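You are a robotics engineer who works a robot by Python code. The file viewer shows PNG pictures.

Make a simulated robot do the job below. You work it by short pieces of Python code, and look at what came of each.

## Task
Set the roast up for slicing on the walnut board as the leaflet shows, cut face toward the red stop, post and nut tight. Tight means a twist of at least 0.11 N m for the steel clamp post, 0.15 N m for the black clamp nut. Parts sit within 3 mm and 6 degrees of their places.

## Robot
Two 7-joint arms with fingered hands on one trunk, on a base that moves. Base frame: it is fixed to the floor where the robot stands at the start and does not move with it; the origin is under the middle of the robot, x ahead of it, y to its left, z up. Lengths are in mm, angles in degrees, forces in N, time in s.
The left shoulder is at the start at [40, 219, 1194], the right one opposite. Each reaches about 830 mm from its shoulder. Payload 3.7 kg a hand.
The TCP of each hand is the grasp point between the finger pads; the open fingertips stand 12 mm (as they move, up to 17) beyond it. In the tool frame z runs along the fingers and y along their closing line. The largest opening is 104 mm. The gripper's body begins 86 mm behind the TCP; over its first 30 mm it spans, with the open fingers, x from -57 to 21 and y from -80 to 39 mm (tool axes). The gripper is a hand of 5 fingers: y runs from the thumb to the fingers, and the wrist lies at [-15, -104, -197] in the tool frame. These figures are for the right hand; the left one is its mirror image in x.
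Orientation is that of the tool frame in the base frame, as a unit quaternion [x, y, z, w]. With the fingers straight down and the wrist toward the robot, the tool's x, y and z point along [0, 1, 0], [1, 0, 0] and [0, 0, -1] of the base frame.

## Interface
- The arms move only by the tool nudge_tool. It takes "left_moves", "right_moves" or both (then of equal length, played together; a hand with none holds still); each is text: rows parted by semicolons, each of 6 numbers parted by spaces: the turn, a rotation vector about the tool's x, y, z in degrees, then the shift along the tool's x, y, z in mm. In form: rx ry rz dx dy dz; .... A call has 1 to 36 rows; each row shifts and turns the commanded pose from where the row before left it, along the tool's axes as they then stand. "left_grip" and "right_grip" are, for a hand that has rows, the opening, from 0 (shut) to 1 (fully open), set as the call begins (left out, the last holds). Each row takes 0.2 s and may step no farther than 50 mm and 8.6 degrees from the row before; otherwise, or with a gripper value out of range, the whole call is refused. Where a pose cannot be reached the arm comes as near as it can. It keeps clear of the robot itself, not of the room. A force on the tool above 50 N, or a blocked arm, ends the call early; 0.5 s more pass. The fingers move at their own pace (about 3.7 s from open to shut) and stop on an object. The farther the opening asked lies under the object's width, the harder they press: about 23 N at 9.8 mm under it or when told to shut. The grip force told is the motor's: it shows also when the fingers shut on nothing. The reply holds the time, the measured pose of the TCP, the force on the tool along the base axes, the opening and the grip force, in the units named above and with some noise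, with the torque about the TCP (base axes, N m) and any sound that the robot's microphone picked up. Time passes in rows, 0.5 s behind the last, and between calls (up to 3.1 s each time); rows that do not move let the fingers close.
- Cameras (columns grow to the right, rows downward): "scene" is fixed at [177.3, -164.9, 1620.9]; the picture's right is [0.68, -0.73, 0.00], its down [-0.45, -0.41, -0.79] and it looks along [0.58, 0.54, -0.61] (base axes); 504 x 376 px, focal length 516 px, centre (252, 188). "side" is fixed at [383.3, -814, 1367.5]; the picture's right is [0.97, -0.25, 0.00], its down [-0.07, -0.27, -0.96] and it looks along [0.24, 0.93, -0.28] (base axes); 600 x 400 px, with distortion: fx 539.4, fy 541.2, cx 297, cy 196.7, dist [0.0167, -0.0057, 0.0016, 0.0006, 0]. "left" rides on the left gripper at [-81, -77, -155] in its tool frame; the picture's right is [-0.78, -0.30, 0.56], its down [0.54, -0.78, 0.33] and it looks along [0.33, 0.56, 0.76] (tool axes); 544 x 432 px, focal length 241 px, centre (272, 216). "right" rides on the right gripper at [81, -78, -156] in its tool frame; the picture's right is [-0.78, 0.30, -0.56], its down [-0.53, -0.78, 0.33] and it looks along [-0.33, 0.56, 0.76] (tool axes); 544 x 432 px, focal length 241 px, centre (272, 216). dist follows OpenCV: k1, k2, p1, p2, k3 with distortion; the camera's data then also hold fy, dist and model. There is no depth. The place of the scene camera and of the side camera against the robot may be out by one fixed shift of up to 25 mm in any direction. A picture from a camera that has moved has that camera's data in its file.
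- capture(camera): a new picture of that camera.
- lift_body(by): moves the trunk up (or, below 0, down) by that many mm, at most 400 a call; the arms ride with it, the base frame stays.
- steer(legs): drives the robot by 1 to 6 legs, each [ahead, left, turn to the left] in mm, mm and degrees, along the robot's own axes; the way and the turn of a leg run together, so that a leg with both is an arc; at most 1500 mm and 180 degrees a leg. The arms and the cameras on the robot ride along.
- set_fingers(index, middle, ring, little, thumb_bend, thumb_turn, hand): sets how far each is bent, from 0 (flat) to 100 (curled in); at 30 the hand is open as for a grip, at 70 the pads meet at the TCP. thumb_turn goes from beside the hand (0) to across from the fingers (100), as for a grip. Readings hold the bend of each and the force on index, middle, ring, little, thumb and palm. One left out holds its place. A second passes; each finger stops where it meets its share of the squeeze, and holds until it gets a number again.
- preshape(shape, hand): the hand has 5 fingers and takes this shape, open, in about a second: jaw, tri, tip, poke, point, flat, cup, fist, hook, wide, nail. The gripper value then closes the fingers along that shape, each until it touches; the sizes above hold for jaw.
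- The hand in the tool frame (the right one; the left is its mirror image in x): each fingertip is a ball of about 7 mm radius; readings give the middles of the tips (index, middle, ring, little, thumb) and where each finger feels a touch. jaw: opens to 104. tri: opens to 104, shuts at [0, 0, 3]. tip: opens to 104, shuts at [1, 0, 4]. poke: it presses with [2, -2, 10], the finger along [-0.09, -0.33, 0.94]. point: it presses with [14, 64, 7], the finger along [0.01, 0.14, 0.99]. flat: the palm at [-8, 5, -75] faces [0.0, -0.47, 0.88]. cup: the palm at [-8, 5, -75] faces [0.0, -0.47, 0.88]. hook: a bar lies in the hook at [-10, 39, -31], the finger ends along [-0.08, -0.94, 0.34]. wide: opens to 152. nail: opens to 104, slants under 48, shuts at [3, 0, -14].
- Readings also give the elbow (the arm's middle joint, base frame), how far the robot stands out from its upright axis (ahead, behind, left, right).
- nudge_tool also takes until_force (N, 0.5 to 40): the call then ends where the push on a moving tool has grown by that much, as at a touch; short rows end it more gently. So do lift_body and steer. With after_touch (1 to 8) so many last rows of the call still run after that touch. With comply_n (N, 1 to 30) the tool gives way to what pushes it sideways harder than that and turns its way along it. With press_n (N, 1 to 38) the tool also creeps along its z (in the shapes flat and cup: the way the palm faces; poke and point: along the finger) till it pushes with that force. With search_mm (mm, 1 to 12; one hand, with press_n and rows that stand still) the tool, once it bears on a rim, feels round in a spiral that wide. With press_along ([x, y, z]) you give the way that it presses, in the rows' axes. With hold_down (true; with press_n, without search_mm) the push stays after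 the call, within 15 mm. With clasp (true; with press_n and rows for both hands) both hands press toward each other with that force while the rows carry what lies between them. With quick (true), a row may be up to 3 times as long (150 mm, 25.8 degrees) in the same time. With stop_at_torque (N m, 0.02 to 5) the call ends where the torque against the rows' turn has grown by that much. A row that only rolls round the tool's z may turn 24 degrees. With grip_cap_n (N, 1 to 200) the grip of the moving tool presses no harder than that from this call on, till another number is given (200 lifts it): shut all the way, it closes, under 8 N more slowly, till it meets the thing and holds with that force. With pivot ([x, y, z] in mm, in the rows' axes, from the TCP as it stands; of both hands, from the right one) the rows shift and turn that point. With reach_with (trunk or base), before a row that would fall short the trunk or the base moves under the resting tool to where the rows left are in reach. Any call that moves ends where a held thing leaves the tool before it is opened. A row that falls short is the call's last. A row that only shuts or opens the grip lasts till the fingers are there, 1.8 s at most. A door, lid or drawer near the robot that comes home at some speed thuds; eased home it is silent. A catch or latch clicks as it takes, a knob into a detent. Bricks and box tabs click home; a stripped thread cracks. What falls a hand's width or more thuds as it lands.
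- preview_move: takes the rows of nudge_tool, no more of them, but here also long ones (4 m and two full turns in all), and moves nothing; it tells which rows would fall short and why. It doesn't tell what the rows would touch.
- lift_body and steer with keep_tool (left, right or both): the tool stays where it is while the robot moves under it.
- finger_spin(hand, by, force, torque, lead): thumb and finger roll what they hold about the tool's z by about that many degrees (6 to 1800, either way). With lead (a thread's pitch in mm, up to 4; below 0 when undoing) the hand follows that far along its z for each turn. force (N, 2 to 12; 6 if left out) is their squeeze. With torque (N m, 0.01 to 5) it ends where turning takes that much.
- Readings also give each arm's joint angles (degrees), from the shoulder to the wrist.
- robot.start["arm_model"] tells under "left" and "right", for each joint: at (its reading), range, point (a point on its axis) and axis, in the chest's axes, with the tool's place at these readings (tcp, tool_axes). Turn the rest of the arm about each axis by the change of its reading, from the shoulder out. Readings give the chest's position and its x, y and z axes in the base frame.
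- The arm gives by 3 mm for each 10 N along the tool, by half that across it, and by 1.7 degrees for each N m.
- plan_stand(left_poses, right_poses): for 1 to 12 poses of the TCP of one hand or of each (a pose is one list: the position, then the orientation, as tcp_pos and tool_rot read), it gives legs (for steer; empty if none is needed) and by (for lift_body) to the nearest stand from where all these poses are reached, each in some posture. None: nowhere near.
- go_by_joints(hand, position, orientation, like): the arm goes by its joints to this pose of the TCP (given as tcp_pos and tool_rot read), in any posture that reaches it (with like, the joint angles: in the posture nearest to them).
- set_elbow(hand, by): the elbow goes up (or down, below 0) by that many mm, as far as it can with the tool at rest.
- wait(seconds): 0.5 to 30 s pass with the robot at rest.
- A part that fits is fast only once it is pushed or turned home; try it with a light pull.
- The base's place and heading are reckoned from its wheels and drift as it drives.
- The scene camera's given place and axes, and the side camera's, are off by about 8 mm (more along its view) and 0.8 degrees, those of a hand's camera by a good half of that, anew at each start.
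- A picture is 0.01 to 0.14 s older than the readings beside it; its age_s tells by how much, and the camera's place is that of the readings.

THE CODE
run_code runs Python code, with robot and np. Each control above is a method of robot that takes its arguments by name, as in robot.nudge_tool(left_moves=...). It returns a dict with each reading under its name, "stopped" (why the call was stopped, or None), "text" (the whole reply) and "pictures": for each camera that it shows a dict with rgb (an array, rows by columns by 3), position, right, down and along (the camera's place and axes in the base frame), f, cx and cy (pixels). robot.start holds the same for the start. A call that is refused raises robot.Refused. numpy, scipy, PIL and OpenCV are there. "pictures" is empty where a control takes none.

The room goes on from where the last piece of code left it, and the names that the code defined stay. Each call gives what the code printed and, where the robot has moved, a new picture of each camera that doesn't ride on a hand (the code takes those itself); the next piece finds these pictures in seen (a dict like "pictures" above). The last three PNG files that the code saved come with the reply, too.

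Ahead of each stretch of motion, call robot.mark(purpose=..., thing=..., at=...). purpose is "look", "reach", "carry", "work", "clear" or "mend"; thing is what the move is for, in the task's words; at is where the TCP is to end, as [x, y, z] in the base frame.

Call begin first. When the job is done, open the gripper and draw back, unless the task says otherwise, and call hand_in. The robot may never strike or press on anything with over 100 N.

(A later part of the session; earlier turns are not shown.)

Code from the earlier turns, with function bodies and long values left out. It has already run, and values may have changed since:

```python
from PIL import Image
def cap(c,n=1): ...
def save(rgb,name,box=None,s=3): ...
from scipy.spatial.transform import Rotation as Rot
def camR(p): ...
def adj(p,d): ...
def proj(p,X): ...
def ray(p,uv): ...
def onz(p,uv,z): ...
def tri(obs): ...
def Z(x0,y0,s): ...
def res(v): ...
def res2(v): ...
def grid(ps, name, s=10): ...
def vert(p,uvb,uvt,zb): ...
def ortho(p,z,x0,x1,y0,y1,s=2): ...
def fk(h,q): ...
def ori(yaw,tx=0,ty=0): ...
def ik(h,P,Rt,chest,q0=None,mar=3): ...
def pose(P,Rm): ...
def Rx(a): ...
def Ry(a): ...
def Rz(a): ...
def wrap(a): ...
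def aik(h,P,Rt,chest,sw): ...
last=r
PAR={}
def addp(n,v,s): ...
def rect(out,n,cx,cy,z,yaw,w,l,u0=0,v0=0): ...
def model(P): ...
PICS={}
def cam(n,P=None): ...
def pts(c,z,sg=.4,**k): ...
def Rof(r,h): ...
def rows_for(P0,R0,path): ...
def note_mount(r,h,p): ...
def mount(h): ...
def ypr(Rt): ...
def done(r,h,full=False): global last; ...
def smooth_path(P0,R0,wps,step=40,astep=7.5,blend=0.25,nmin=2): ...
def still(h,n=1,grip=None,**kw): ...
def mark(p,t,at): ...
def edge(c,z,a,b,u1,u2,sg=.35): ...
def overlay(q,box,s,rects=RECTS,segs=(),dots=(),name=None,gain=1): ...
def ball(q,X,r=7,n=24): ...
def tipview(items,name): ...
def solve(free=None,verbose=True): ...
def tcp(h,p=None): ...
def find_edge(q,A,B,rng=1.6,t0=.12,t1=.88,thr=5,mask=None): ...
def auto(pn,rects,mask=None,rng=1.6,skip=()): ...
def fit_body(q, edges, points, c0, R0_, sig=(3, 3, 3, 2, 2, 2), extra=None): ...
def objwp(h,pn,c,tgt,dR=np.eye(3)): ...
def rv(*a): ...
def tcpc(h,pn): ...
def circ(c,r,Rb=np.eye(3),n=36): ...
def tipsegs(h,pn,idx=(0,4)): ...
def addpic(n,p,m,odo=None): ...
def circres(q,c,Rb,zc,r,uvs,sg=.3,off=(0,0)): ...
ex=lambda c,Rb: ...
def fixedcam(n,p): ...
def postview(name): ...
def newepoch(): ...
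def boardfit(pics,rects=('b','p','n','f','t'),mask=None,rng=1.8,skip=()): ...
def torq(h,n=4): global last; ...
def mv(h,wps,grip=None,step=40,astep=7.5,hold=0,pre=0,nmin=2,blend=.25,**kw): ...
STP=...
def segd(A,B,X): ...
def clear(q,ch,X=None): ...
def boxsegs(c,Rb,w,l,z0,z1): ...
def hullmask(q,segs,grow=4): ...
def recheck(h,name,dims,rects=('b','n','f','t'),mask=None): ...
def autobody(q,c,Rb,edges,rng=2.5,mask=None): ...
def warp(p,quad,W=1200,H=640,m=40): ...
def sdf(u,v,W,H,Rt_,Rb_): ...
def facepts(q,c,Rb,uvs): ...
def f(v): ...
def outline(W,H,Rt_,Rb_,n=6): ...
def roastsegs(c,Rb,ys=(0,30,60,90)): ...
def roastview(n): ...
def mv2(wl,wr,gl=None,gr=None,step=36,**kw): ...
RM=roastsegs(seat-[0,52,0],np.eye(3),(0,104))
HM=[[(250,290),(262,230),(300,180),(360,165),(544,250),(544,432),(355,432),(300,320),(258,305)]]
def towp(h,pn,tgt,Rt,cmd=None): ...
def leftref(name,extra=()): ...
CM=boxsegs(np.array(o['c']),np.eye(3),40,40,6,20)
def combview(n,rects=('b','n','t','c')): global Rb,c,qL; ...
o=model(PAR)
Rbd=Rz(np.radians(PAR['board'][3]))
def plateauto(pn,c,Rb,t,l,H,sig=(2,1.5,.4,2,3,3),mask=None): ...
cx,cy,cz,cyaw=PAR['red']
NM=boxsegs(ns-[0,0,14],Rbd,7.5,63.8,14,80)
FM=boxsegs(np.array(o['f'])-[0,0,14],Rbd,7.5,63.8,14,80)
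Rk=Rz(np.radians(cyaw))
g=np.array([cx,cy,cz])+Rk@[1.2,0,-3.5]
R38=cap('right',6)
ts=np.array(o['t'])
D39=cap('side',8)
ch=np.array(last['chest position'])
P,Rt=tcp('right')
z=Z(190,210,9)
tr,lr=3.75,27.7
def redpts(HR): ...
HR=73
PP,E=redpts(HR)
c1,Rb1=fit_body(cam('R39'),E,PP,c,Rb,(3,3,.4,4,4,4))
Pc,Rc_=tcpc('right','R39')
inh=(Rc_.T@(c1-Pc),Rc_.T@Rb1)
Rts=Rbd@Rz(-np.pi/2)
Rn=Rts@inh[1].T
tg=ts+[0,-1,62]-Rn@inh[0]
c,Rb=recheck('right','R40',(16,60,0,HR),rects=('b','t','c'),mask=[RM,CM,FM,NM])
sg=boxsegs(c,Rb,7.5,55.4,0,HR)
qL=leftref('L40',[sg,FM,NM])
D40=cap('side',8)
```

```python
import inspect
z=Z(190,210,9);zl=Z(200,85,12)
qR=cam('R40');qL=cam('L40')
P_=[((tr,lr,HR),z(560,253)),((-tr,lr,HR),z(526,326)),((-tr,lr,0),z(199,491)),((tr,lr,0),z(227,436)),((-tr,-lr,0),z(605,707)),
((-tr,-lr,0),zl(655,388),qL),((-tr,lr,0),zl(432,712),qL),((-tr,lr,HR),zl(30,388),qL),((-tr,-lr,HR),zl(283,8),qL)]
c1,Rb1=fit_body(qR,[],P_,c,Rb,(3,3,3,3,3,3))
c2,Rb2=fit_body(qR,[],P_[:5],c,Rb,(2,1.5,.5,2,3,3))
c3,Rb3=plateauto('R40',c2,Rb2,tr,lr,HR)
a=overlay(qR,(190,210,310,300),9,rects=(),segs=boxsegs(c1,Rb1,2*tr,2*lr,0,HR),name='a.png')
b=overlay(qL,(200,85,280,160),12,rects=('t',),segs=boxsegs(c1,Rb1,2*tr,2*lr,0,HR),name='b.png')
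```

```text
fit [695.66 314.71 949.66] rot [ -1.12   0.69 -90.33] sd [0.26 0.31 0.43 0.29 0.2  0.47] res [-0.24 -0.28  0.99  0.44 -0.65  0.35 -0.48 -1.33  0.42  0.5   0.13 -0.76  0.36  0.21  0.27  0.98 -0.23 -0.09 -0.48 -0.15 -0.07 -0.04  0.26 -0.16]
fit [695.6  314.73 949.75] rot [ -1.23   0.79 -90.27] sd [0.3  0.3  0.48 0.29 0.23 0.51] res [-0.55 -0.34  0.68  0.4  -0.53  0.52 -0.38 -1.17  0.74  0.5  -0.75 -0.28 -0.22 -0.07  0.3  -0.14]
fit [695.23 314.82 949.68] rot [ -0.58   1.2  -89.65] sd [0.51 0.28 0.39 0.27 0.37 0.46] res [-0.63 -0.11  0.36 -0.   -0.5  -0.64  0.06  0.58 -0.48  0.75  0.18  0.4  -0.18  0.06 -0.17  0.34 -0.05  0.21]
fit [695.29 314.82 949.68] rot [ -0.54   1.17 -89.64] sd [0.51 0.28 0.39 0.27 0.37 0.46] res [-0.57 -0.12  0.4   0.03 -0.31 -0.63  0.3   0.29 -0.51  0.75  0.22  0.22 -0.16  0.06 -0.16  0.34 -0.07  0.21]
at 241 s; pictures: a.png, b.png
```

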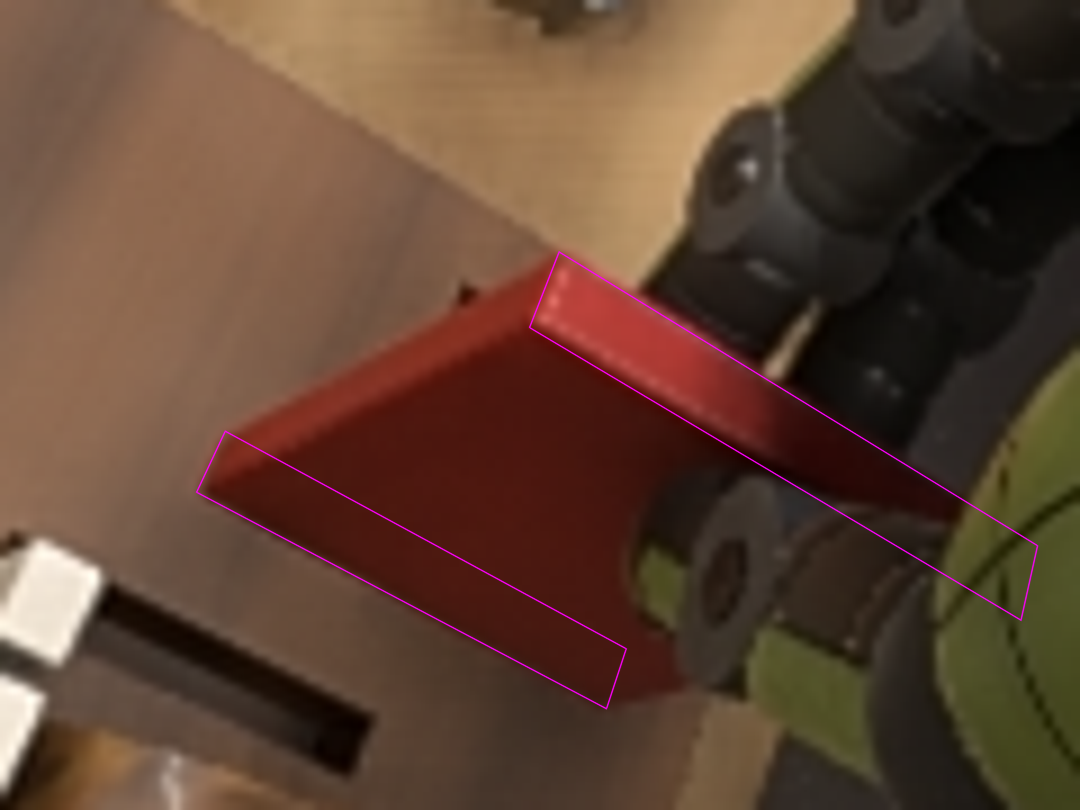

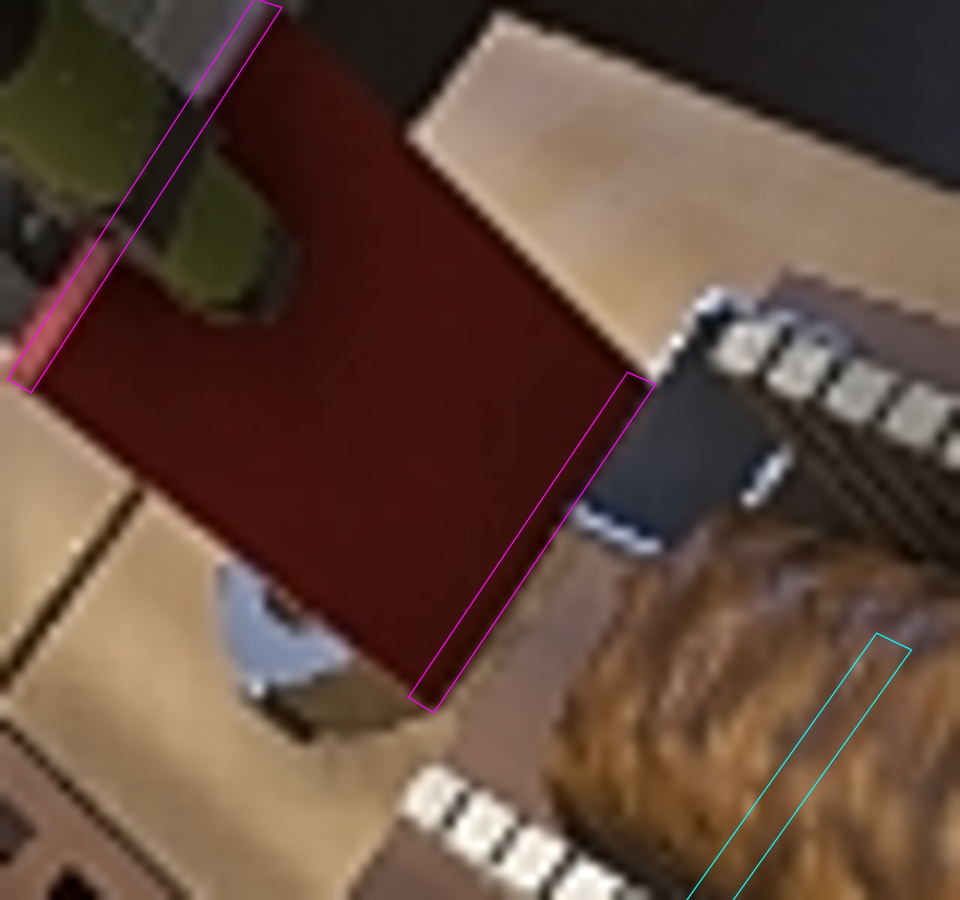

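```python
cA=(c1+c3)/2;RbA=Rot.from_matrix([Rb1,Rb3]).mean().as_matrix()
Pc,Rc_=tcpc('right','R40');inh=(Rc_.T@(cA-Pc),Rc_.T@RbA)
wp=objwp('right','R40',cA,ts+[0,0,2.8],Rts@RbA.T)
print(wp[0],ypr(wp[1]))
mark('carry','red stop',wp[0]-[0,0,16.8])
mv('right',[wp],step=20,hold=1)
c,Rb=recheck('right','R41',(16,60,0,HR),rects=('b','t','c'),mask=[RM,CM,FM,NM])
c3,Rb3=plateauto('R41',c,Rb,tr,lr,HR)
print(ts,Rot.from_matrix(Rts).as_rotvec(degrees=True))
qL=leftref('L41',[boxsegs(c,Rb,16,60,0,HR)])
a=overlay(cam('R41'),(170,210,290,300),9,rects=('t','b'),segs=boxsegs(c3,Rb3,2*tr,2*lr,0,HR),name='a.png')
b=overlay(qL,(220,105,310,185),11,rects=('t',),segs=boxsegs(c3,Rb3,2*tr,2*lr,0,HR),name='b.png')
```

```text
[697.84 317.09 959.57] [-91.41  -0.87  -0.44]
t 242.7 stopped: None | tcp [698.82 317.16 959.3 ] yaw,tx,ty [-91.61  -0.9   -0.12]
   tcp_pos: [698.8, 317.1, 959.8] | contact_force: [0.0, -0.7, -0.7] | torque: [-0.01, 0.0, -0.01] | grip_width: 5.1 | grasp_force: 16.1 | bend: [70.0, 70.0, 100.0, 100.0, 67.0, 100.0] | finger forces: [5.9, 6.8, 0.0, 0.0, 12.6, 0.0] | fingertips: [[9.5, 7.6, 3.9], [-7.3, 6.9, 3.3], [-24.9, -4.4, -64.6], [-37.2, -5.9, -70.7], [0.1, -11.5, 3.5]] | touch: [[8.1, 2.4, 3.0], [-8.4, 2.2, 3.3], -, -, [0.3, -6.2, 1.5]] | joint angles: [96.7, -1.6, -103.8, 88.6, -82.7, 114.1, 0.2] | elbow: [656.9, 138.0, 1223.2] | right joints allow a turn about the tool's z of: [200.0, -160.0] | chest position: [305.1, 331.3, 1192.6]
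R41 ['bFLFR', 'bFRNR']
cost 0.777264044206998 10 []
R41 ['bFLFR', 'bFRNR']
cost 0.7637679107382491 10 []
obj [698.71 317.9  890.47] [  0.25  -0.26 -90.34]
fit [701.53 319.11 890.36] rot [  2.69  -1.2  -87.95] sd [0.54 0.28 0.39 0.27 0.4  0.48] res [-0.63  0.84 -0.68 -0.06 -0.59 -0.43 -0.37  1.31  0.35  0.48  0.04  0.55  1.41  0.81 -0.27  0.47 -0.72  0.79]
fit [701.14 319.04 890.4 ] rot [  2.42  -0.94 -87.89] sd [0.54 0.28 0.39 0.26 0.4  0.44] res [-0.55  0.84 -0.65 -0.07 -0.63 -0.01 -0.14  0.71  0.67 -0.02  0.22  0.23  1.21  0.75 -0.18  0.47 -0.61  0.81]
[696.99 317.74 887.98] [ -0.    -0.   -90.14]
L41 ['bNLFL', 'bNRNL', 'fNLFL', 'fNRNL']
cost 4.630203403369655 18 []
L41 ['bNLFL', 'bNRNL', 'fNLFL', 'fFLFR', 'fNRNL']
cost 20.92944694393524 20 []
at 243 s; pictures: scene, side, a.png, b.png
```

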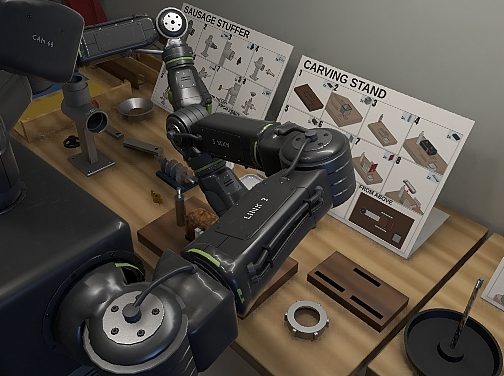

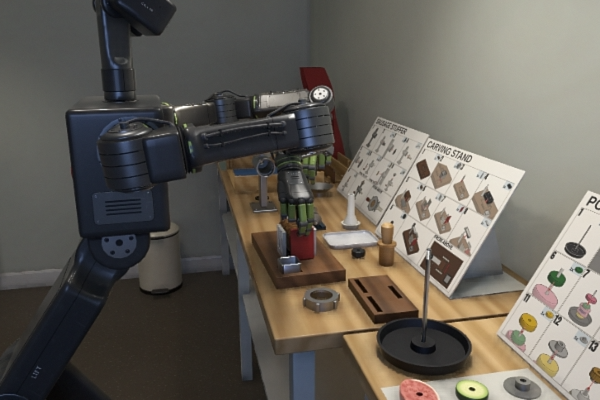

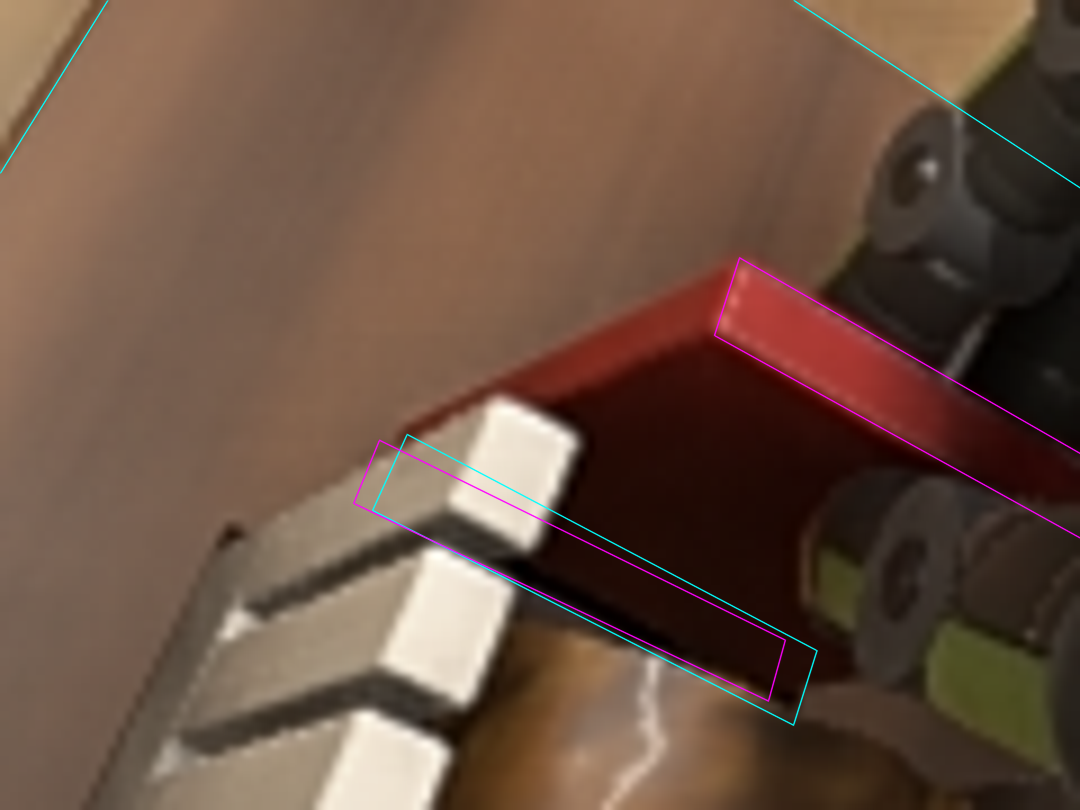

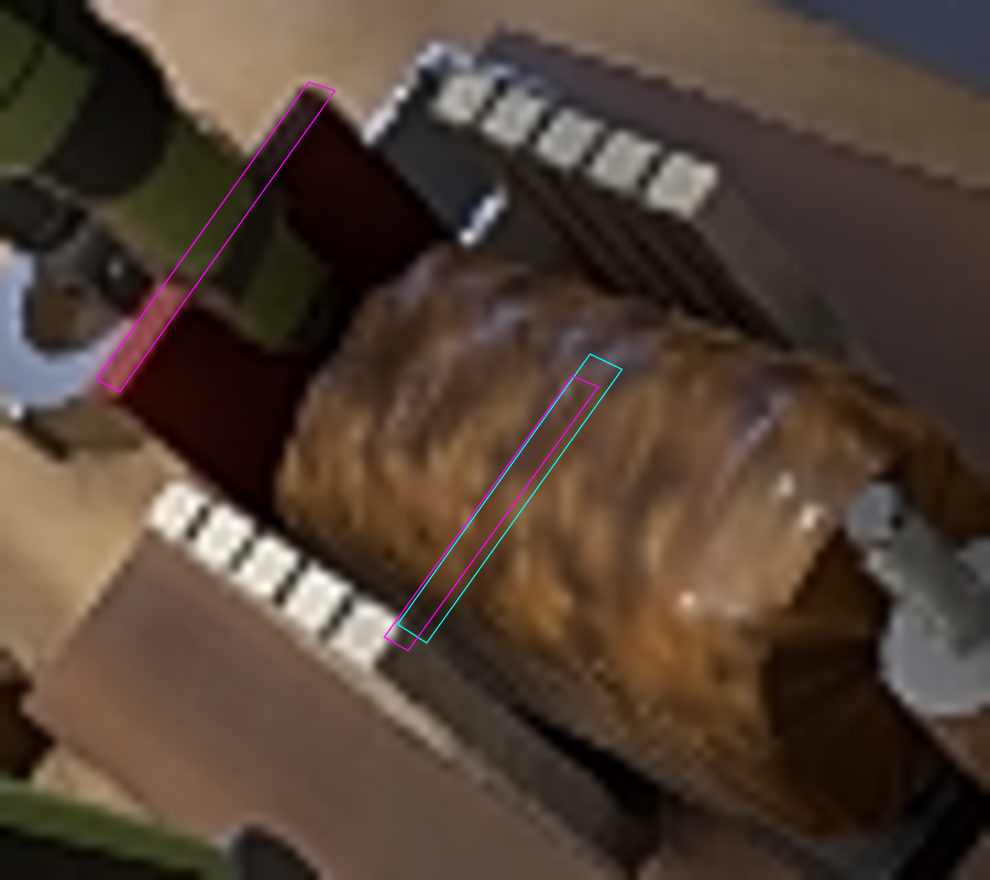

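```python
def full(c,Rb,w,l,z0,z1):
    s=boxsegs(c,Rb,w,l,z0,z1)
    for i in(-1,1):
        for j in(-1,1): s=s+[(c+Rb@np.array([i*w/2,j*l/2,z0]),c+Rb@np.array([i*w/2,j*l/2,z1]))]
    return s
a=overlay(cam('R41'),(190,220,300,300),10,rects=('t','f'),segs=full(c,Rb,2*tr,2*lr,0,HR),name='a.png',gain=1.8)
a=overlay(cam('R40'),(190,220,300,300),10,rects=('t','f'),segs=full(cA,RbA,2*tr,2*lr,0,HR),name='b.png',gain=1.8)
a=overlay(cam('R41'),(0,0,544,432),2.2,rects=('t','f','b','c','n'),segs=list(FM)+list(CM),name='c.png',gain=1.3)
print(PAR['eR41'],PAR['eR40'],tcp('right',PICS['R41'][0])[0],tcpc('right','R41')[0])
```

```text
[ 0.19 -0.5  -0.46  0.06 -0.02  0.05] [ 0.3  -0.78 -0.25  0.01  0.05  0.03] [698.84 317.23 958.8 ] [699.27 316.89 959.41]
at 243 s; pictures: a.png, b.png, c.png
```

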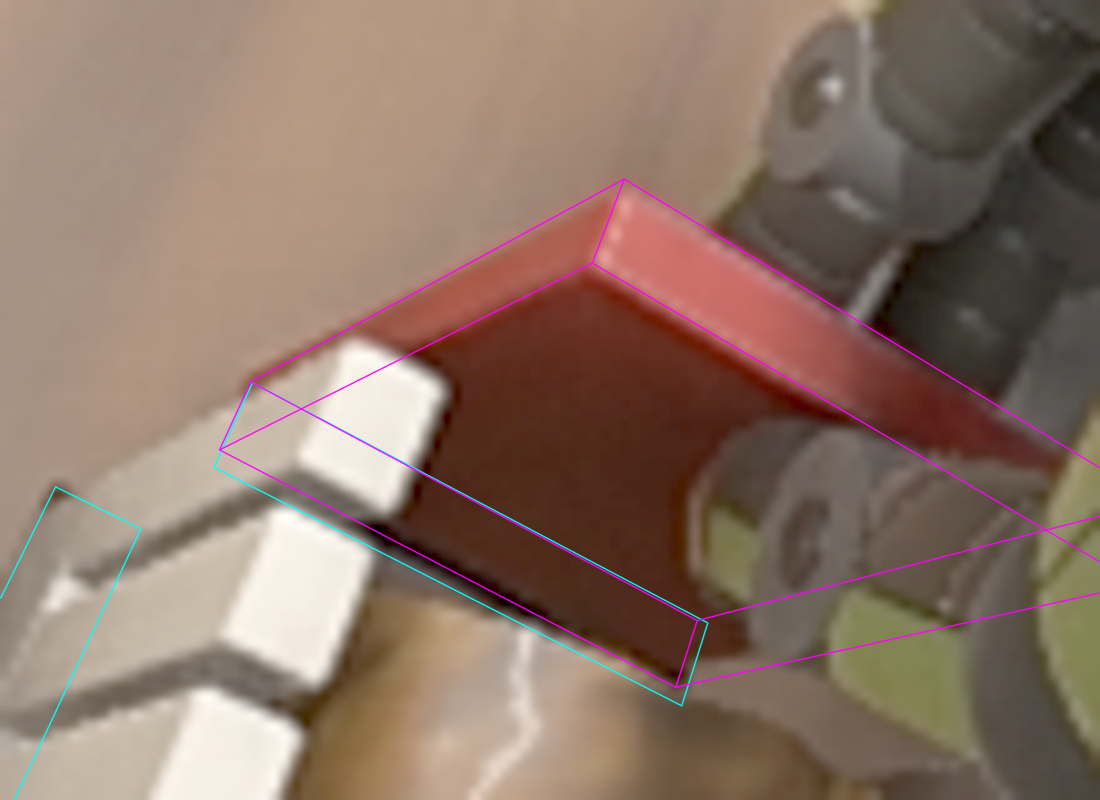

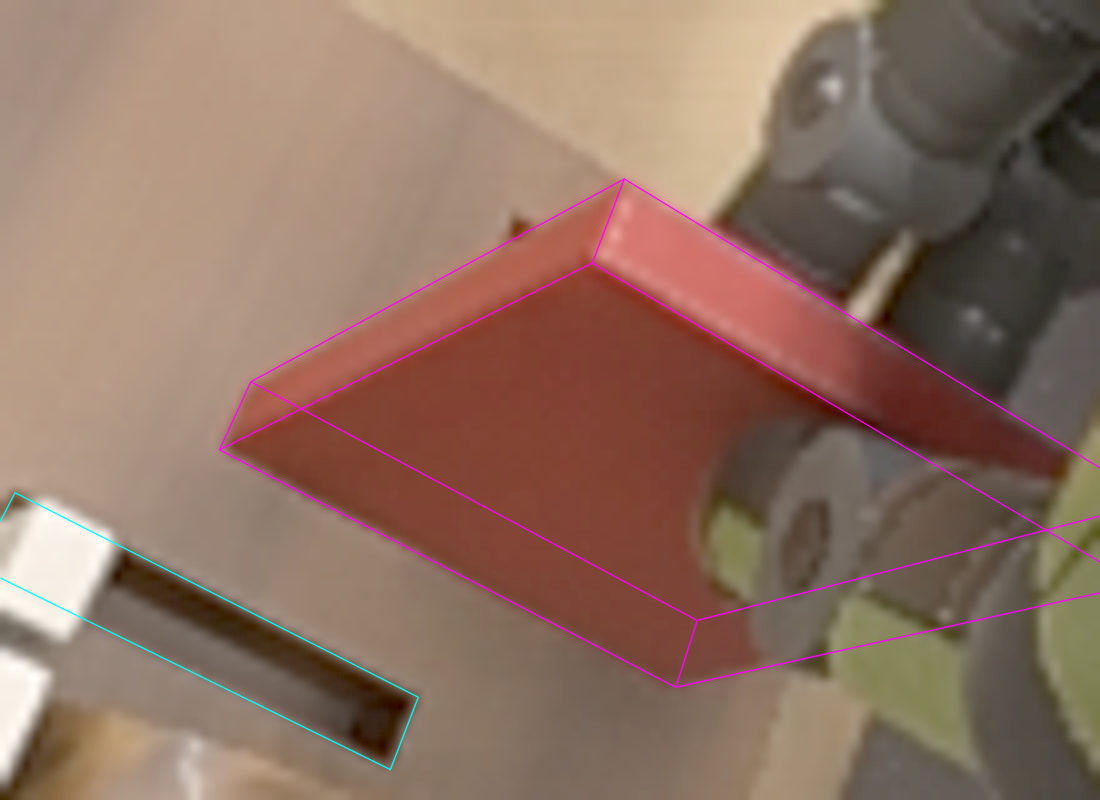

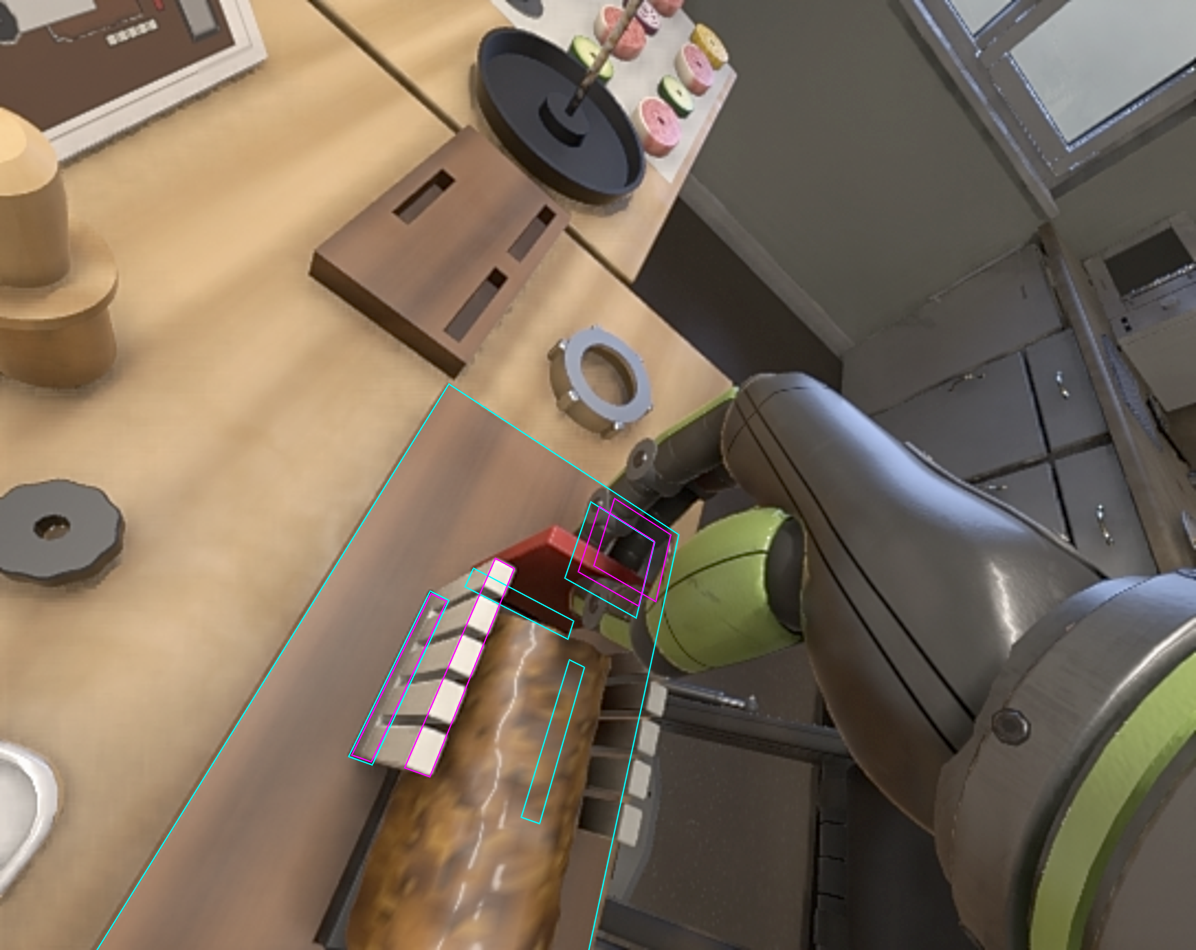

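```python
o=model(PAR);q=cam('R41')
print({k:o['t'+k] for k in('NL','FL','FR','NR')})
from scipy.ndimage import map_coordinates as mc
def prof(q,A,B,d,ts_=np.arange(-5,5.1,.5),n=12):
    out=[]
    for t in ts_:
        X=np.array([A+(B-A)*s+np.array(d)*t for s in np.linspace(0,1,n)]);uv=proj(q,X)-.5
        out.append([t]+[mc(q['rgb'][...,k].astype(float),[uv[:,1],uv[:,0]],order=1).mean() for k in range(3)])
    return np.array(out)
A=o['tNL']+(o['tFL']-o['tNL'])*.5;B=o['tNL']+(o['tFL']-o['tNL'])*.62
print(prof(q,A,B,[0,1,0]).round(0))
```

```text
{'NL': (np.float64(668.4986870820121), np.float64(322.49182585604916), np.float64(887.9782321161923)), 'FL': (np.float64(725.5056394038784), np.float64(322.3482304594675), np.float64(887.9782321161923)), 'FR': (np.float64(725.4820461246782), np.float64(312.9817676444869), np.float64(887.9782321161923)), 'NR': (np.float64(668.4750938028119), np.float64(313.12536304106857), np.float64(887.9782321161923))}
Traceback (most recent call last):
  File "code91", line 10, in <module>
    A=o['tNL']+(o['tFL']-o['tNL'])*.5;B=o['tNL']+(o['tFL']-o['tNL'])*.62
                ~~~~~~~~^~~~~~~~~
TypeError: unsupported operand type(s) for -: 'tuple' and 'tuple'
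at 243 s; pictures: none, as the robot has not moved
```

```python
NL,FL=np.array(o['tNL']),np.array(o['tFL'])
A=NL+(FL-NL)*.5;B=NL+(FL-NL)*.62
print(prof(q,A,B,[0,1,0]).round(1))
A=NL+(FL-NL)*.1;B=NL+(FL-NL)*.5
print(prof(cam('R40'),A,B,[0,1,0],np.arange(-3,3.1,.5)).round(1))
a=overlay(cam('R41'),(205,255,275,300),16,rects=(),name='a.png',gain=2)
a=overlay(cam('R41'),(150,245,250,360),9,rects=('f',),segs=FM,name='b.png',gain=1.2)
```

```text
[[ -5.   30.7  10.3   4.9]
 [ -4.5  30.6  11.    5.6]
 [ -4.   30.   11.7   6.5]
 [ -3.5  27.6  11.2   6.7]
 [ -3.   22.4   8.5   5.1]
 [ -2.5  14.5   3.9   2.2]
 [ -2.    8.3   0.8   0.5]
 [ -1.5   8.3   2.    1.9]
 [ -1.   16.3   9.7   9.2]
 [ -0.5  31.   23.6  22.3]
 [  0.   45.6  36.7  34.1]
 [  0.5  54.4  43.3  38.3]
 [  1.   59.3  45.4  37. ]
 [  1.5  66.2  49.   36.6]
 [  2.   78.   57.1  40.7]
 [  2.5  90.7  66.3  45.8]
 [  3.   99.3  71.8  47.4]
 [  3.5 103.2  73.1  45.6]
 [  4.  103.6  71.7  42.4]
 [  4.5 102.6  70.1  39.6]
 [  5.  101.4  68.9  37.9]]
[[-3.  51.6 40.5 33.5]
 [-2.5 51.3 39.7 32.8]
 [-2.  50.8 38.6 31.8]
 [-1.5 52.  38.8 31.7]
 [-1.  56.  41.8 34. ]
 [-0.5 64.9 49.1 40.5]
 [ 0.  76.8 59.4 49.7]
 [ 0.5 86.9 67.9 57. ]
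 [ 1.  91.5 71.2 59.1]
 [ 1.5 92.8 71.4 58.4]
 [ 2.  92.7 70.6 56.8]
 [ 2.5 92.3 69.7 55.3]
 [ 3.  92.1 69.1 54.1]]
at 243 s; pictures: a.png, b.png
```

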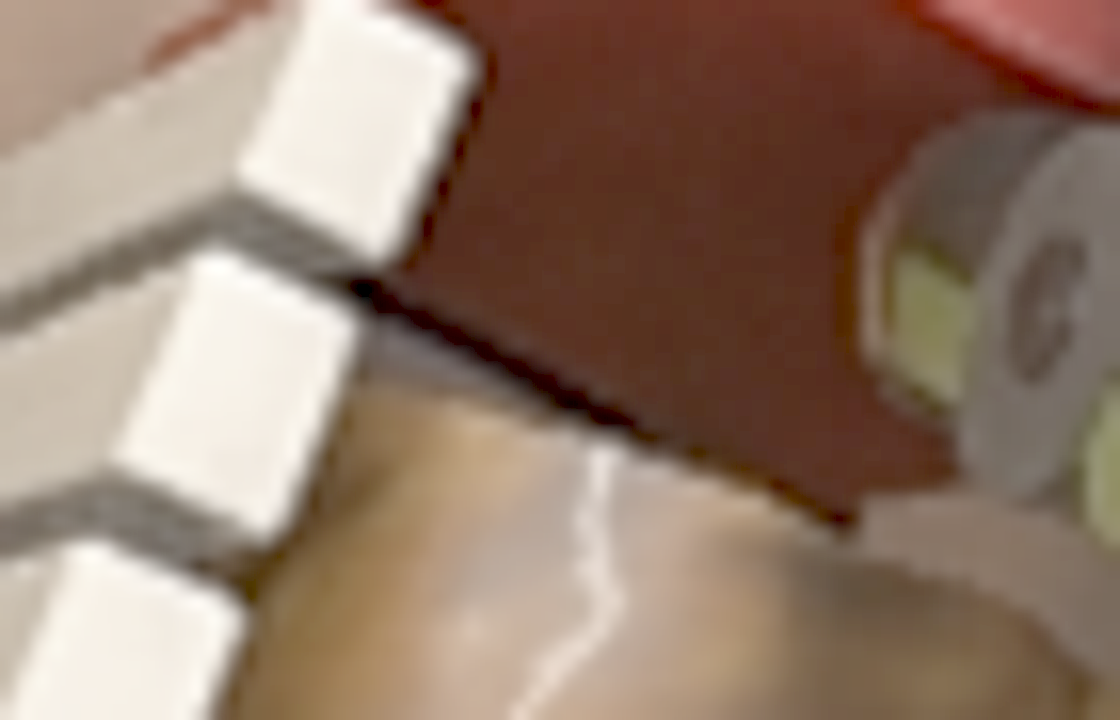

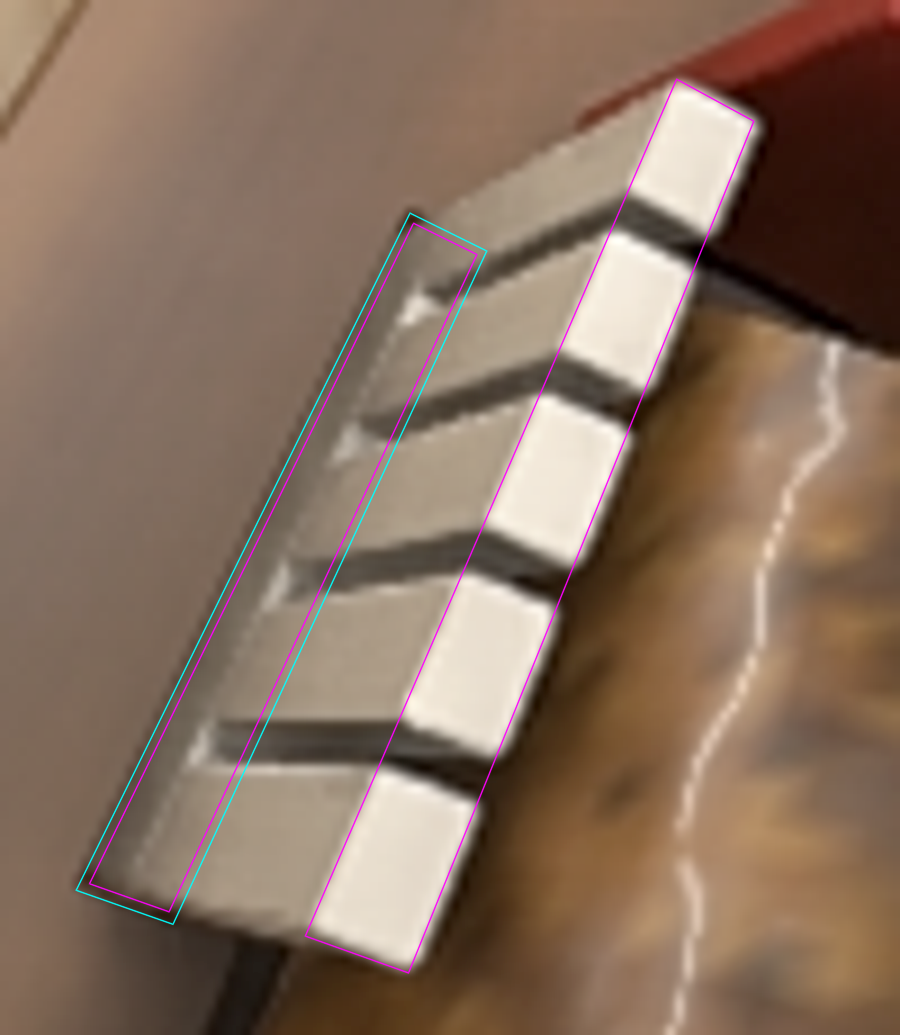

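```python
P,Rt=tcp('right')
d=np.array([-1.4,-.5,0])
path=[(P+d*.6+[0,0,-.3],Rt),(P+d+[0,0,-.7],Rt),(P+d+[0,0,-1.5],Rt)]+[(P+d+[0,0,-k],Rt) for k in (3,5,8,11,14,16,17.5,19)]
r=done(robot.nudge_tool(right_moves=rows_for(P,Rt,path),until_force=3),'right')
c,Rb=recheck('right','R42',(16,60,0,HR),rects=('b','t','c'),mask=[RM,CM,FM,NM])
a=overlay(cam('R42'),(190,220,300,300),10,rects=('t','f'),segs=full(c,Rb,2*tr,2*lr,0,HR),name='a.png',gain=1.8)
qL=leftref('L42',[boxsegs(c,Rb,16,60,0,HR),FM])
b=overlay(qL,(220,105,310,185),11,rects=('t',),segs=boxsegs(c,Rb,2*tr,2*lr,0,HR),name='b.png')
```

```text
t 245.6 stopped: stopped in row 11 (right hand): the force on the tool changed by as much as was asked; the commanded pose now lies on the row's line, as far along as the tool got | tcp [697.37 316.79 942.29] yaw,tx,ty [-91.63  -0.79  -0.13]
   tcp_pos: [697.9, 317.3, 942.5] | contact_force: [-0.9, -0.1, 0.7] | torque: [0.05, 0.0, 0.06] | grip_width: 5.2 | grasp_force: 15.7 | bend: [70.0, 70.0, 100.0, 100.0, 67.0, 100.0] | finger forces: [5.9, 7.1, 0.0, 0.0, 13.8, 0.0] | fingertips: [[7.9, 6.9, 4.3], [-10.0, 7.7, 3.3], [-24.9, -4.4, -64.6], [-37.2, -5.9, -70.7], [-1.4, -11.0, 2.3]] | touch: [[7.4, 2.5, 3.5], [-9.8, 2.6, 3.7], -, -, [-1.0, -5.2, 2.8]] | joint angles: [95.0, -1.7, -105.1, 88.6, -84.1, 112.6, 0.6] | elbow: [656.9, 139.6, 1214.2] | right joints allow a turn about the tool's z of: [190.0, -160.0] | chest position: [305.1, 331.3, 1192.6] | stopped in row 11 (right hand): the force on the tool changed by as much as was asked; the commanded pose now lies on the row's line, as far along as the tool got
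R42 ['bFLFR', 'bFRNR', 'bNRNL']
cost 0.9645551605805124 12 []
R42 ['bFLFR', 'bFRNR', 'bNRNL']
cost 9.949841968478445 12 []
obj [697.39 316.89 872.36] [  0.34  -0.31 -90.34]
L42 ['bNLFL', 'bNRNL']
cost 5.42640847791414 16 []
L42 ['bNLFL', 'bNRNL']
cost 5.414603848360278 16 []
at 246 s; pictures: scene, side, a.png, b.png
```

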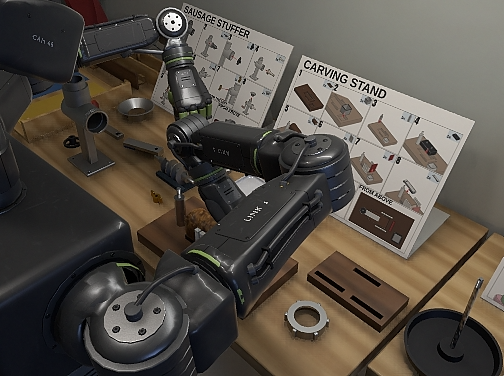

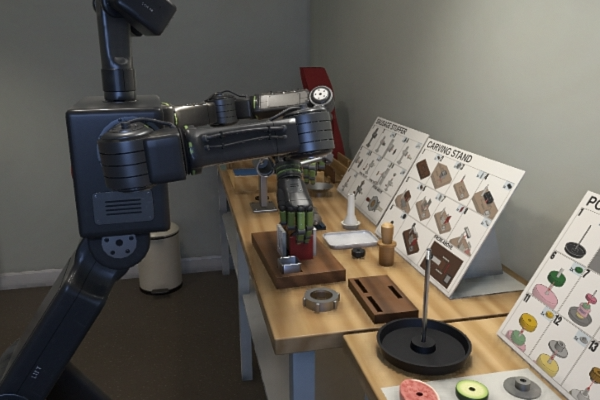

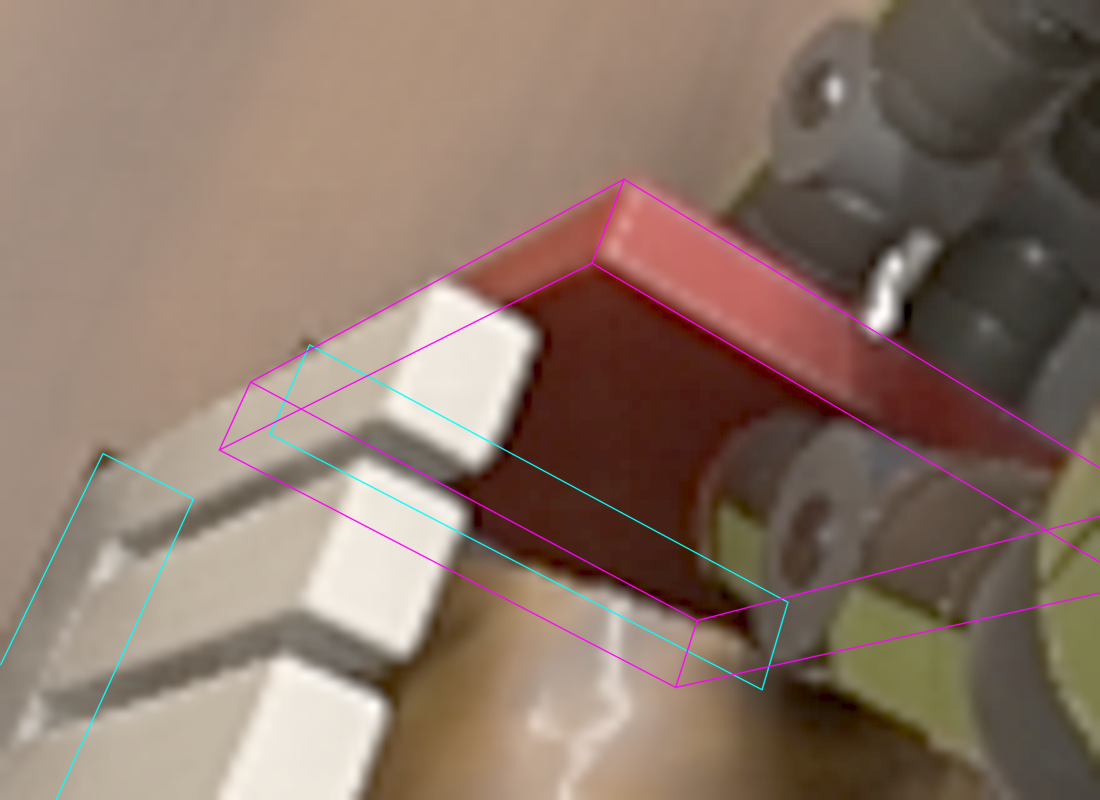

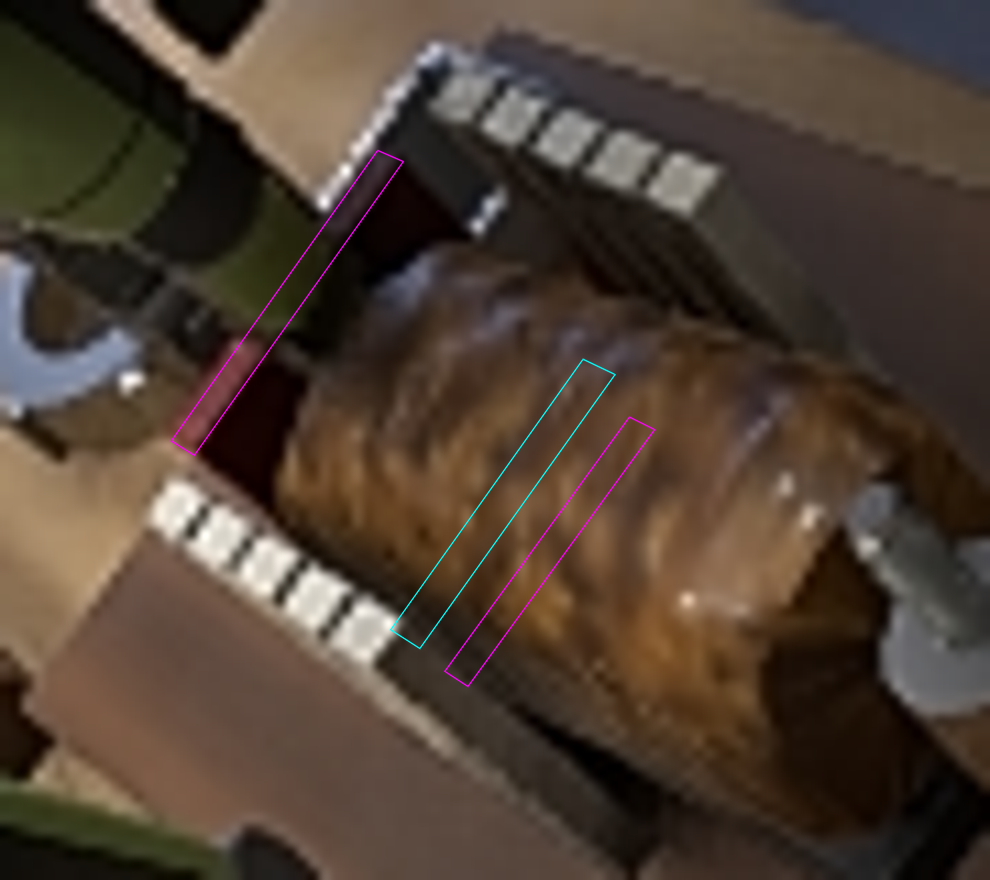

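```python
pS=fixedcam('S',cap('scene',6));pD=fixedcam('D',cap('side',6))
o=model(PAR)
dots=[(716,847,1089),(709,768,1012),o['hole'],o['arm']]
a=overlay(pS,(40,50,220,220),6,rects=(),dots=dots,name='a.png',gain=1.5)
b=overlay(pD,(225,130,345,240),9,rects=(),dots=dots,name='b.png',gain=1.5)
print(PAR['arm'],STP,list(PICS.keys()))
```

```text
[842.2  798.85  12.43  17.22  -0.97] [[ 744.29  846.54 1088.6 ]
 [ 744.29  846.54 1068.6 ]
 [ 744.29  846.54 1048.6 ]
 [ 744.29  846.54 1028.6 ]
 [ 743.25  854.09 1088.6 ]
 [ 743.25  854.09 1068.6 ]
 [ 743.25  854.09 1048.6 ]
 [ 743.25  854.09 1028.6 ]
 [ 740.21  861.09 1088.6 ]
 [ 740.21  861.09 1068.6 ]
 [ 740.21  861.09 1048.6 ]
 [ 740.21  861.09 1028.6 ]
 [ 735.4   867.   1088.6 ]
 [ 735.4   867.   1068.6 ]
 [ 735.4   867.   1048.6 ]
 [ 735.4   867.   1028.6 ]
 [ 729.17  871.4  1088.6 ]
 [ 729.17  871.4  1068.6 ]
 [ 729.17  871.4  1048.6 ]
 [ 729.17  871.4  1028.6 ]
 [ 721.99  873.95 1088.6 ]
 [ 721.99  873.95 1068.6 ]
 [ 721.99  873.95 1048.6 ]
 [ 721.99  873.95 1028.6 ]
 [ 714.38  874.47 1088.6 ]
 [ 714.38  874.47 1068.6 ]
 [ 714.38  874.47 1048.6 ]
 [ 714.38  874.47 1028.6 ]
 [ 706.91  872.92 1088.6 ]
 [ 706.91  872.92 1068.6 ]
 [ 706.91  872.92 1048.6 ]
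 [ 706.91  872.92 1028.6 ]
 [ 700.14  869.41 1088.6 ]
 [ 700.14  869.41 1068.6 ]
 [ 700.14  869.41 1048.6 ]
 [ 700.14  869.41 1028.6 ]
 [ 694.57  864.21 1088.6 ]
 [ 694.57  864.21 1068.6 ]
 [ 694.57  864.21 1048.6 ]
 [ 694.57  864.21 1028.6 ]
 [ 690.61  857.69 1088.6 ]
 [ 690.61  857.69 1068.6 ]
 [ 690.61  857.69 1048.6 ]
 [ 690.61  857.69 1028.6 ]
 [ 688.55  850.35 1088.6 ]
 [ 688.55  850.35 1068.6 ]
 [ 688.55  850.35 1048.6 ]
 [ 688.55  850.35 1028.6 ]
 [ 688.55  842.73 1088.6 ]
 [ 688.55  842.73 1068.6 ]
 [ 688.55  842.73 1048.6 ]
 [ 688.55  842.73 1028.6 ]
 [ 690.61  835.38 1088.6 ]
 [ 690.61  835.38 1068.6 ]
 [ 690.61  835.38 1048.6 ]
 [ 690.61  835.38 1028.6 ]
 [ 694.57  828.87 1088.6 ]
 [ 694.57  828.87 1068.6 ]
 [ 694.57  828.87 1048.6 ]
 [ 694.57  828.87 1028.6 ]
 [ 700.14  823.66 1088.6 ]
 [ 700.14  823.66 1068.6 ]
 [ 700.14  823.66 1048.6 ]
 [ 700.14  823.66 1028.6 ]
 [ 706.91  820.15 1088.6 ]
 [ 706.91  820.15 1068.6 ]
 [ 706.91  820.15 1048.6 ]
 [ 706.91  820.15 1028.6 ]
 [ 714.38  818.6  1088.6 ]
 [ 714.38  818.6  1068.6 ]
 [ 714.38  818.6  1048.6 ]
 [ 714.38  818.6  1028.6 ]
 [ 721.99  819.12 1088.6 ]
 [ 721.99  819.12 1068.6 ]
 [ 721.99  819.12 1048.6 ]
 [ 721.99  819.12 1028.6 ]
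 [ 729.17  821.68 1088.6 ]
 [ 729.17  821.68 1068.6 ]
 [ 729.17  821.68 1048.6 ]
 [ 729.17  821.68 1028.6 ]
 [ 735.4   826.07 1088.6 ]
 [ 735.4   826.07 1068.6 ]
 [ 735.4   826.07 1048.6 ]
 [ 735.4   826.07 1028.6 ]
 [ 740.21  831.99 1088.6 ]
 [ 740.21  831.99 1068.6 ]
 [ 740.21  831.99 1048.6 ]
 [ 740.21  831.99 1028.6 ]
 [ 743.25  838.98 1088.6 ]
 [ 743.25  838.98 1068.6 ]
 [ 743.25  838.98 1048.6 ]
 [ 743.25  838.98 1028.6 ]
 [ 744.29  846.54 1088.6 ]
 [ 744.29  846.54 1068.6 ]
 [ 744.29  846.54 1048.6 ]
 [ 744.29  846.54 1028.6 ]
 [ 736.81  767.97 1012.41]
 [ 738.31  797.97 1012.41]
 [ 739.81  827.97 1012.41]
 [ 741.31  857.97 1012.41]
 [ 742.81  887.97 1012.41]
 [ 735.77  767.97 1019.97]
 [ 737.27  797.97 1019.97]
 [ 738.77  827.97 1019.97]
 [ 740.27  857.97 1019.97]
 [ 741.77  887.97 1019.97]
 [ 732.73  767.97 1026.96]
 [ 734.23  797.97 1026.96]
 [ 735.73  827.97 1026.96]
 [ 737.23  857.97 1026.96]
 [ 738.73  887.97 1026.96]
 [ 727.92  767.97 1032.88]
 [ 729.42  797.97 1032.88]
 [ 730.92  827.97 1032.88]
 [ 732.42  857.97 1032.88]
 [ 733.92  887.97 1032.88]
 [ 721.69  767.97 1037.27]
 [ 723.19  797.97 1037.27]
 [ 724.69  827.97 1037.27]
 [ 726.19  857.97 1037.27]
 [ 727.69  887.97 1037.27]
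 [ 714.5   767.97 1039.83]
 [ 716.    797.97 1039.83]
 [ 717.5   827.97 1039.83]
 [ 719.    857.97 1039.83]
 [ 720.5   887.97 1039.83]
 [ 706.89  767.97 1040.35]
 [ 708.39  797.97 1040.35]
 [ 709.89  827.97 1040.35]
 [ 711.39  857.97 1040.35]
 [ 712.89  887.97 1040.35]
 [ 699.43  767.97 1038.8 ]
 [ 700.93  797.97 1038.8 ]
 [ 702.43  827.97 1038.8 ]
 [ 703.93  857.97 1038.8 ]
 [ 705.43  887.97 1038.8 ]
 [ 692.66  767.97 1035.29]
 [ 694.16  797.97 1035.29]
 [ 695.66  827.97 1035.29]
 [ 697.16  857.97 1035.29]
 [ 698.66  887.97 1035.29]
 [ 687.09  767.97 1030.08]
 [ 688.59  797.97 1030.08]
 [ 690.09  827.97 1030.08]
 [ 691.59  857.97 1030.08]
 [ 693.09  887.97 1030.08]
 [ 683.12  767.97 1023.57]
 [ 684.62  797.97 1023.57]
 [ 686.12  827.97 1023.57]
 [ 687.62  857.97 1023.57]
 [ 689.12  887.97 1023.57]
 [ 681.07  767.97 1016.22]
 [ 682.57  797.97 1016.22]
 [ 684.07  827.97 1016.22]
 [ 685.57  857.97 1016.22]
 [ 687.07  887.97 1016.22]
 [ 681.07  767.97 1008.6 ]
 [ 682.57  797.97 1008.6 ]
 [ 684.07  827.97 1008.6 ]
 [ 685.57  857.97 1008.6 ]
 [ 687.07  887.97 1008.6 ]
 [ 683.12  767.97 1001.26]
 [ 684.62  797.97 1001.26]
 [ 686.12  827.97 1001.26]
 [ 687.62  857.97 1001.26]
 [ 689.12  887.97 1001.26]
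 [ 687.09  767.97  994.74]
 [ 688.59  797.97  994.74]
 [ 690.09  827.97  994.74]
 [ 691.59  857.97  994.74]
 [ 693.09  887.97  994.74]
 [ 692.66  767.97  989.54]
 [ 694.16  797.97  989.54]
 [ 695.66  827.97  989.54]
 [ 697.16  857.97  989.54]
 [ 698.66  887.97  989.54]
 [ 699.43  767.97  986.03]
 [ 700.93  797.97  986.03]
 [ 702.43  827.97  986.03]
 [ 703.93  857.97  986.03]
 [ 705.43  887.97  986.03]
 [ 706.89  767.97  984.48]
 [ 708.39  797.97  984.48]
 [ 709.89  827.97  984.48]
 [ 711.39  857.97  984.48]
 [ 712.89  887.97  984.48]
 [ 714.5   767.97  985.  ]
 [ 716.    797.97  985.  ]
 [ 717.5   827.97  985.  ]
 [ 719.    857.97  985.  ]
 [ 720.5   887.97  985.  ]
 [ 721.69  767.97  987.55]
 [ 723.19  797.97  987.55]
 [ 724.69  827.97  987.55]
 [ 726.19  857.97  987.55]
 [ 727.69  887.97  987.55]
 [ 727.92  767.97  991.95]
 [ 729.42  797.97  991.95]
 [ 730.92  827.97  991.95]
 [ 732.42  857.97  991.95]
 [ 733.92  887.97  991.95]
 [ 732.73  767.97  997.86]
 [ 734.23  797.97  997.86]
 [ 735.73  827.97  997.86]
 [ 737.23  857.97  997.86]
 [ 738.73  887.97  997.86]
 [ 735.77  767.97 1004.86]
 [ 737.27  797.97 1004.86]
 [ 738.77  827.97 1004.86]
 [ 740.27  857.97 1004.86]
 [ 741.77  887.97 1004.86]
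 [ 736.81  767.97 1012.41]
 [ 738.31  797.97 1012.41]
 [ 739.81  827.97 1012.41]
 [ 741.31  857.97 1012.41]
 [ 742.81  887.97 1012.41]] ['S', 'D', 'L', 'R', 'L1', 'R1', 'R2', 'R1t', 'R2t', 'L1t', 'R3', 'R4', 'R5', 'R6', 'R7', 'R8', 'L2', 'L3', 'L4', 'L5', 'L6', 'L7', 'L8', 'L9', 'L10', 'S10', 'D10', 'L11', 'L12', 'L13', 'L14', 'L15', 'L16', 'L17', 'L18', 'L19', 'L20', 'L21', 'L22', 'L23', 'L24', 'R25', 'L25', 'R26', 'R27', 'L27', 'R28', 'L28', 'R29', 'L29', 'R30', 'L30', 'R31', 'L31', 'R32', 'L32', 'R33', 'R34', 'L34', 'R35', 'R36', 'R37', 'L37', 'R38', 'R39', 'L39', 'R40', 'L40', 'R41', 'L41', 'R42', 'L42']
at 246 s; pictures: a.png, b.png
```

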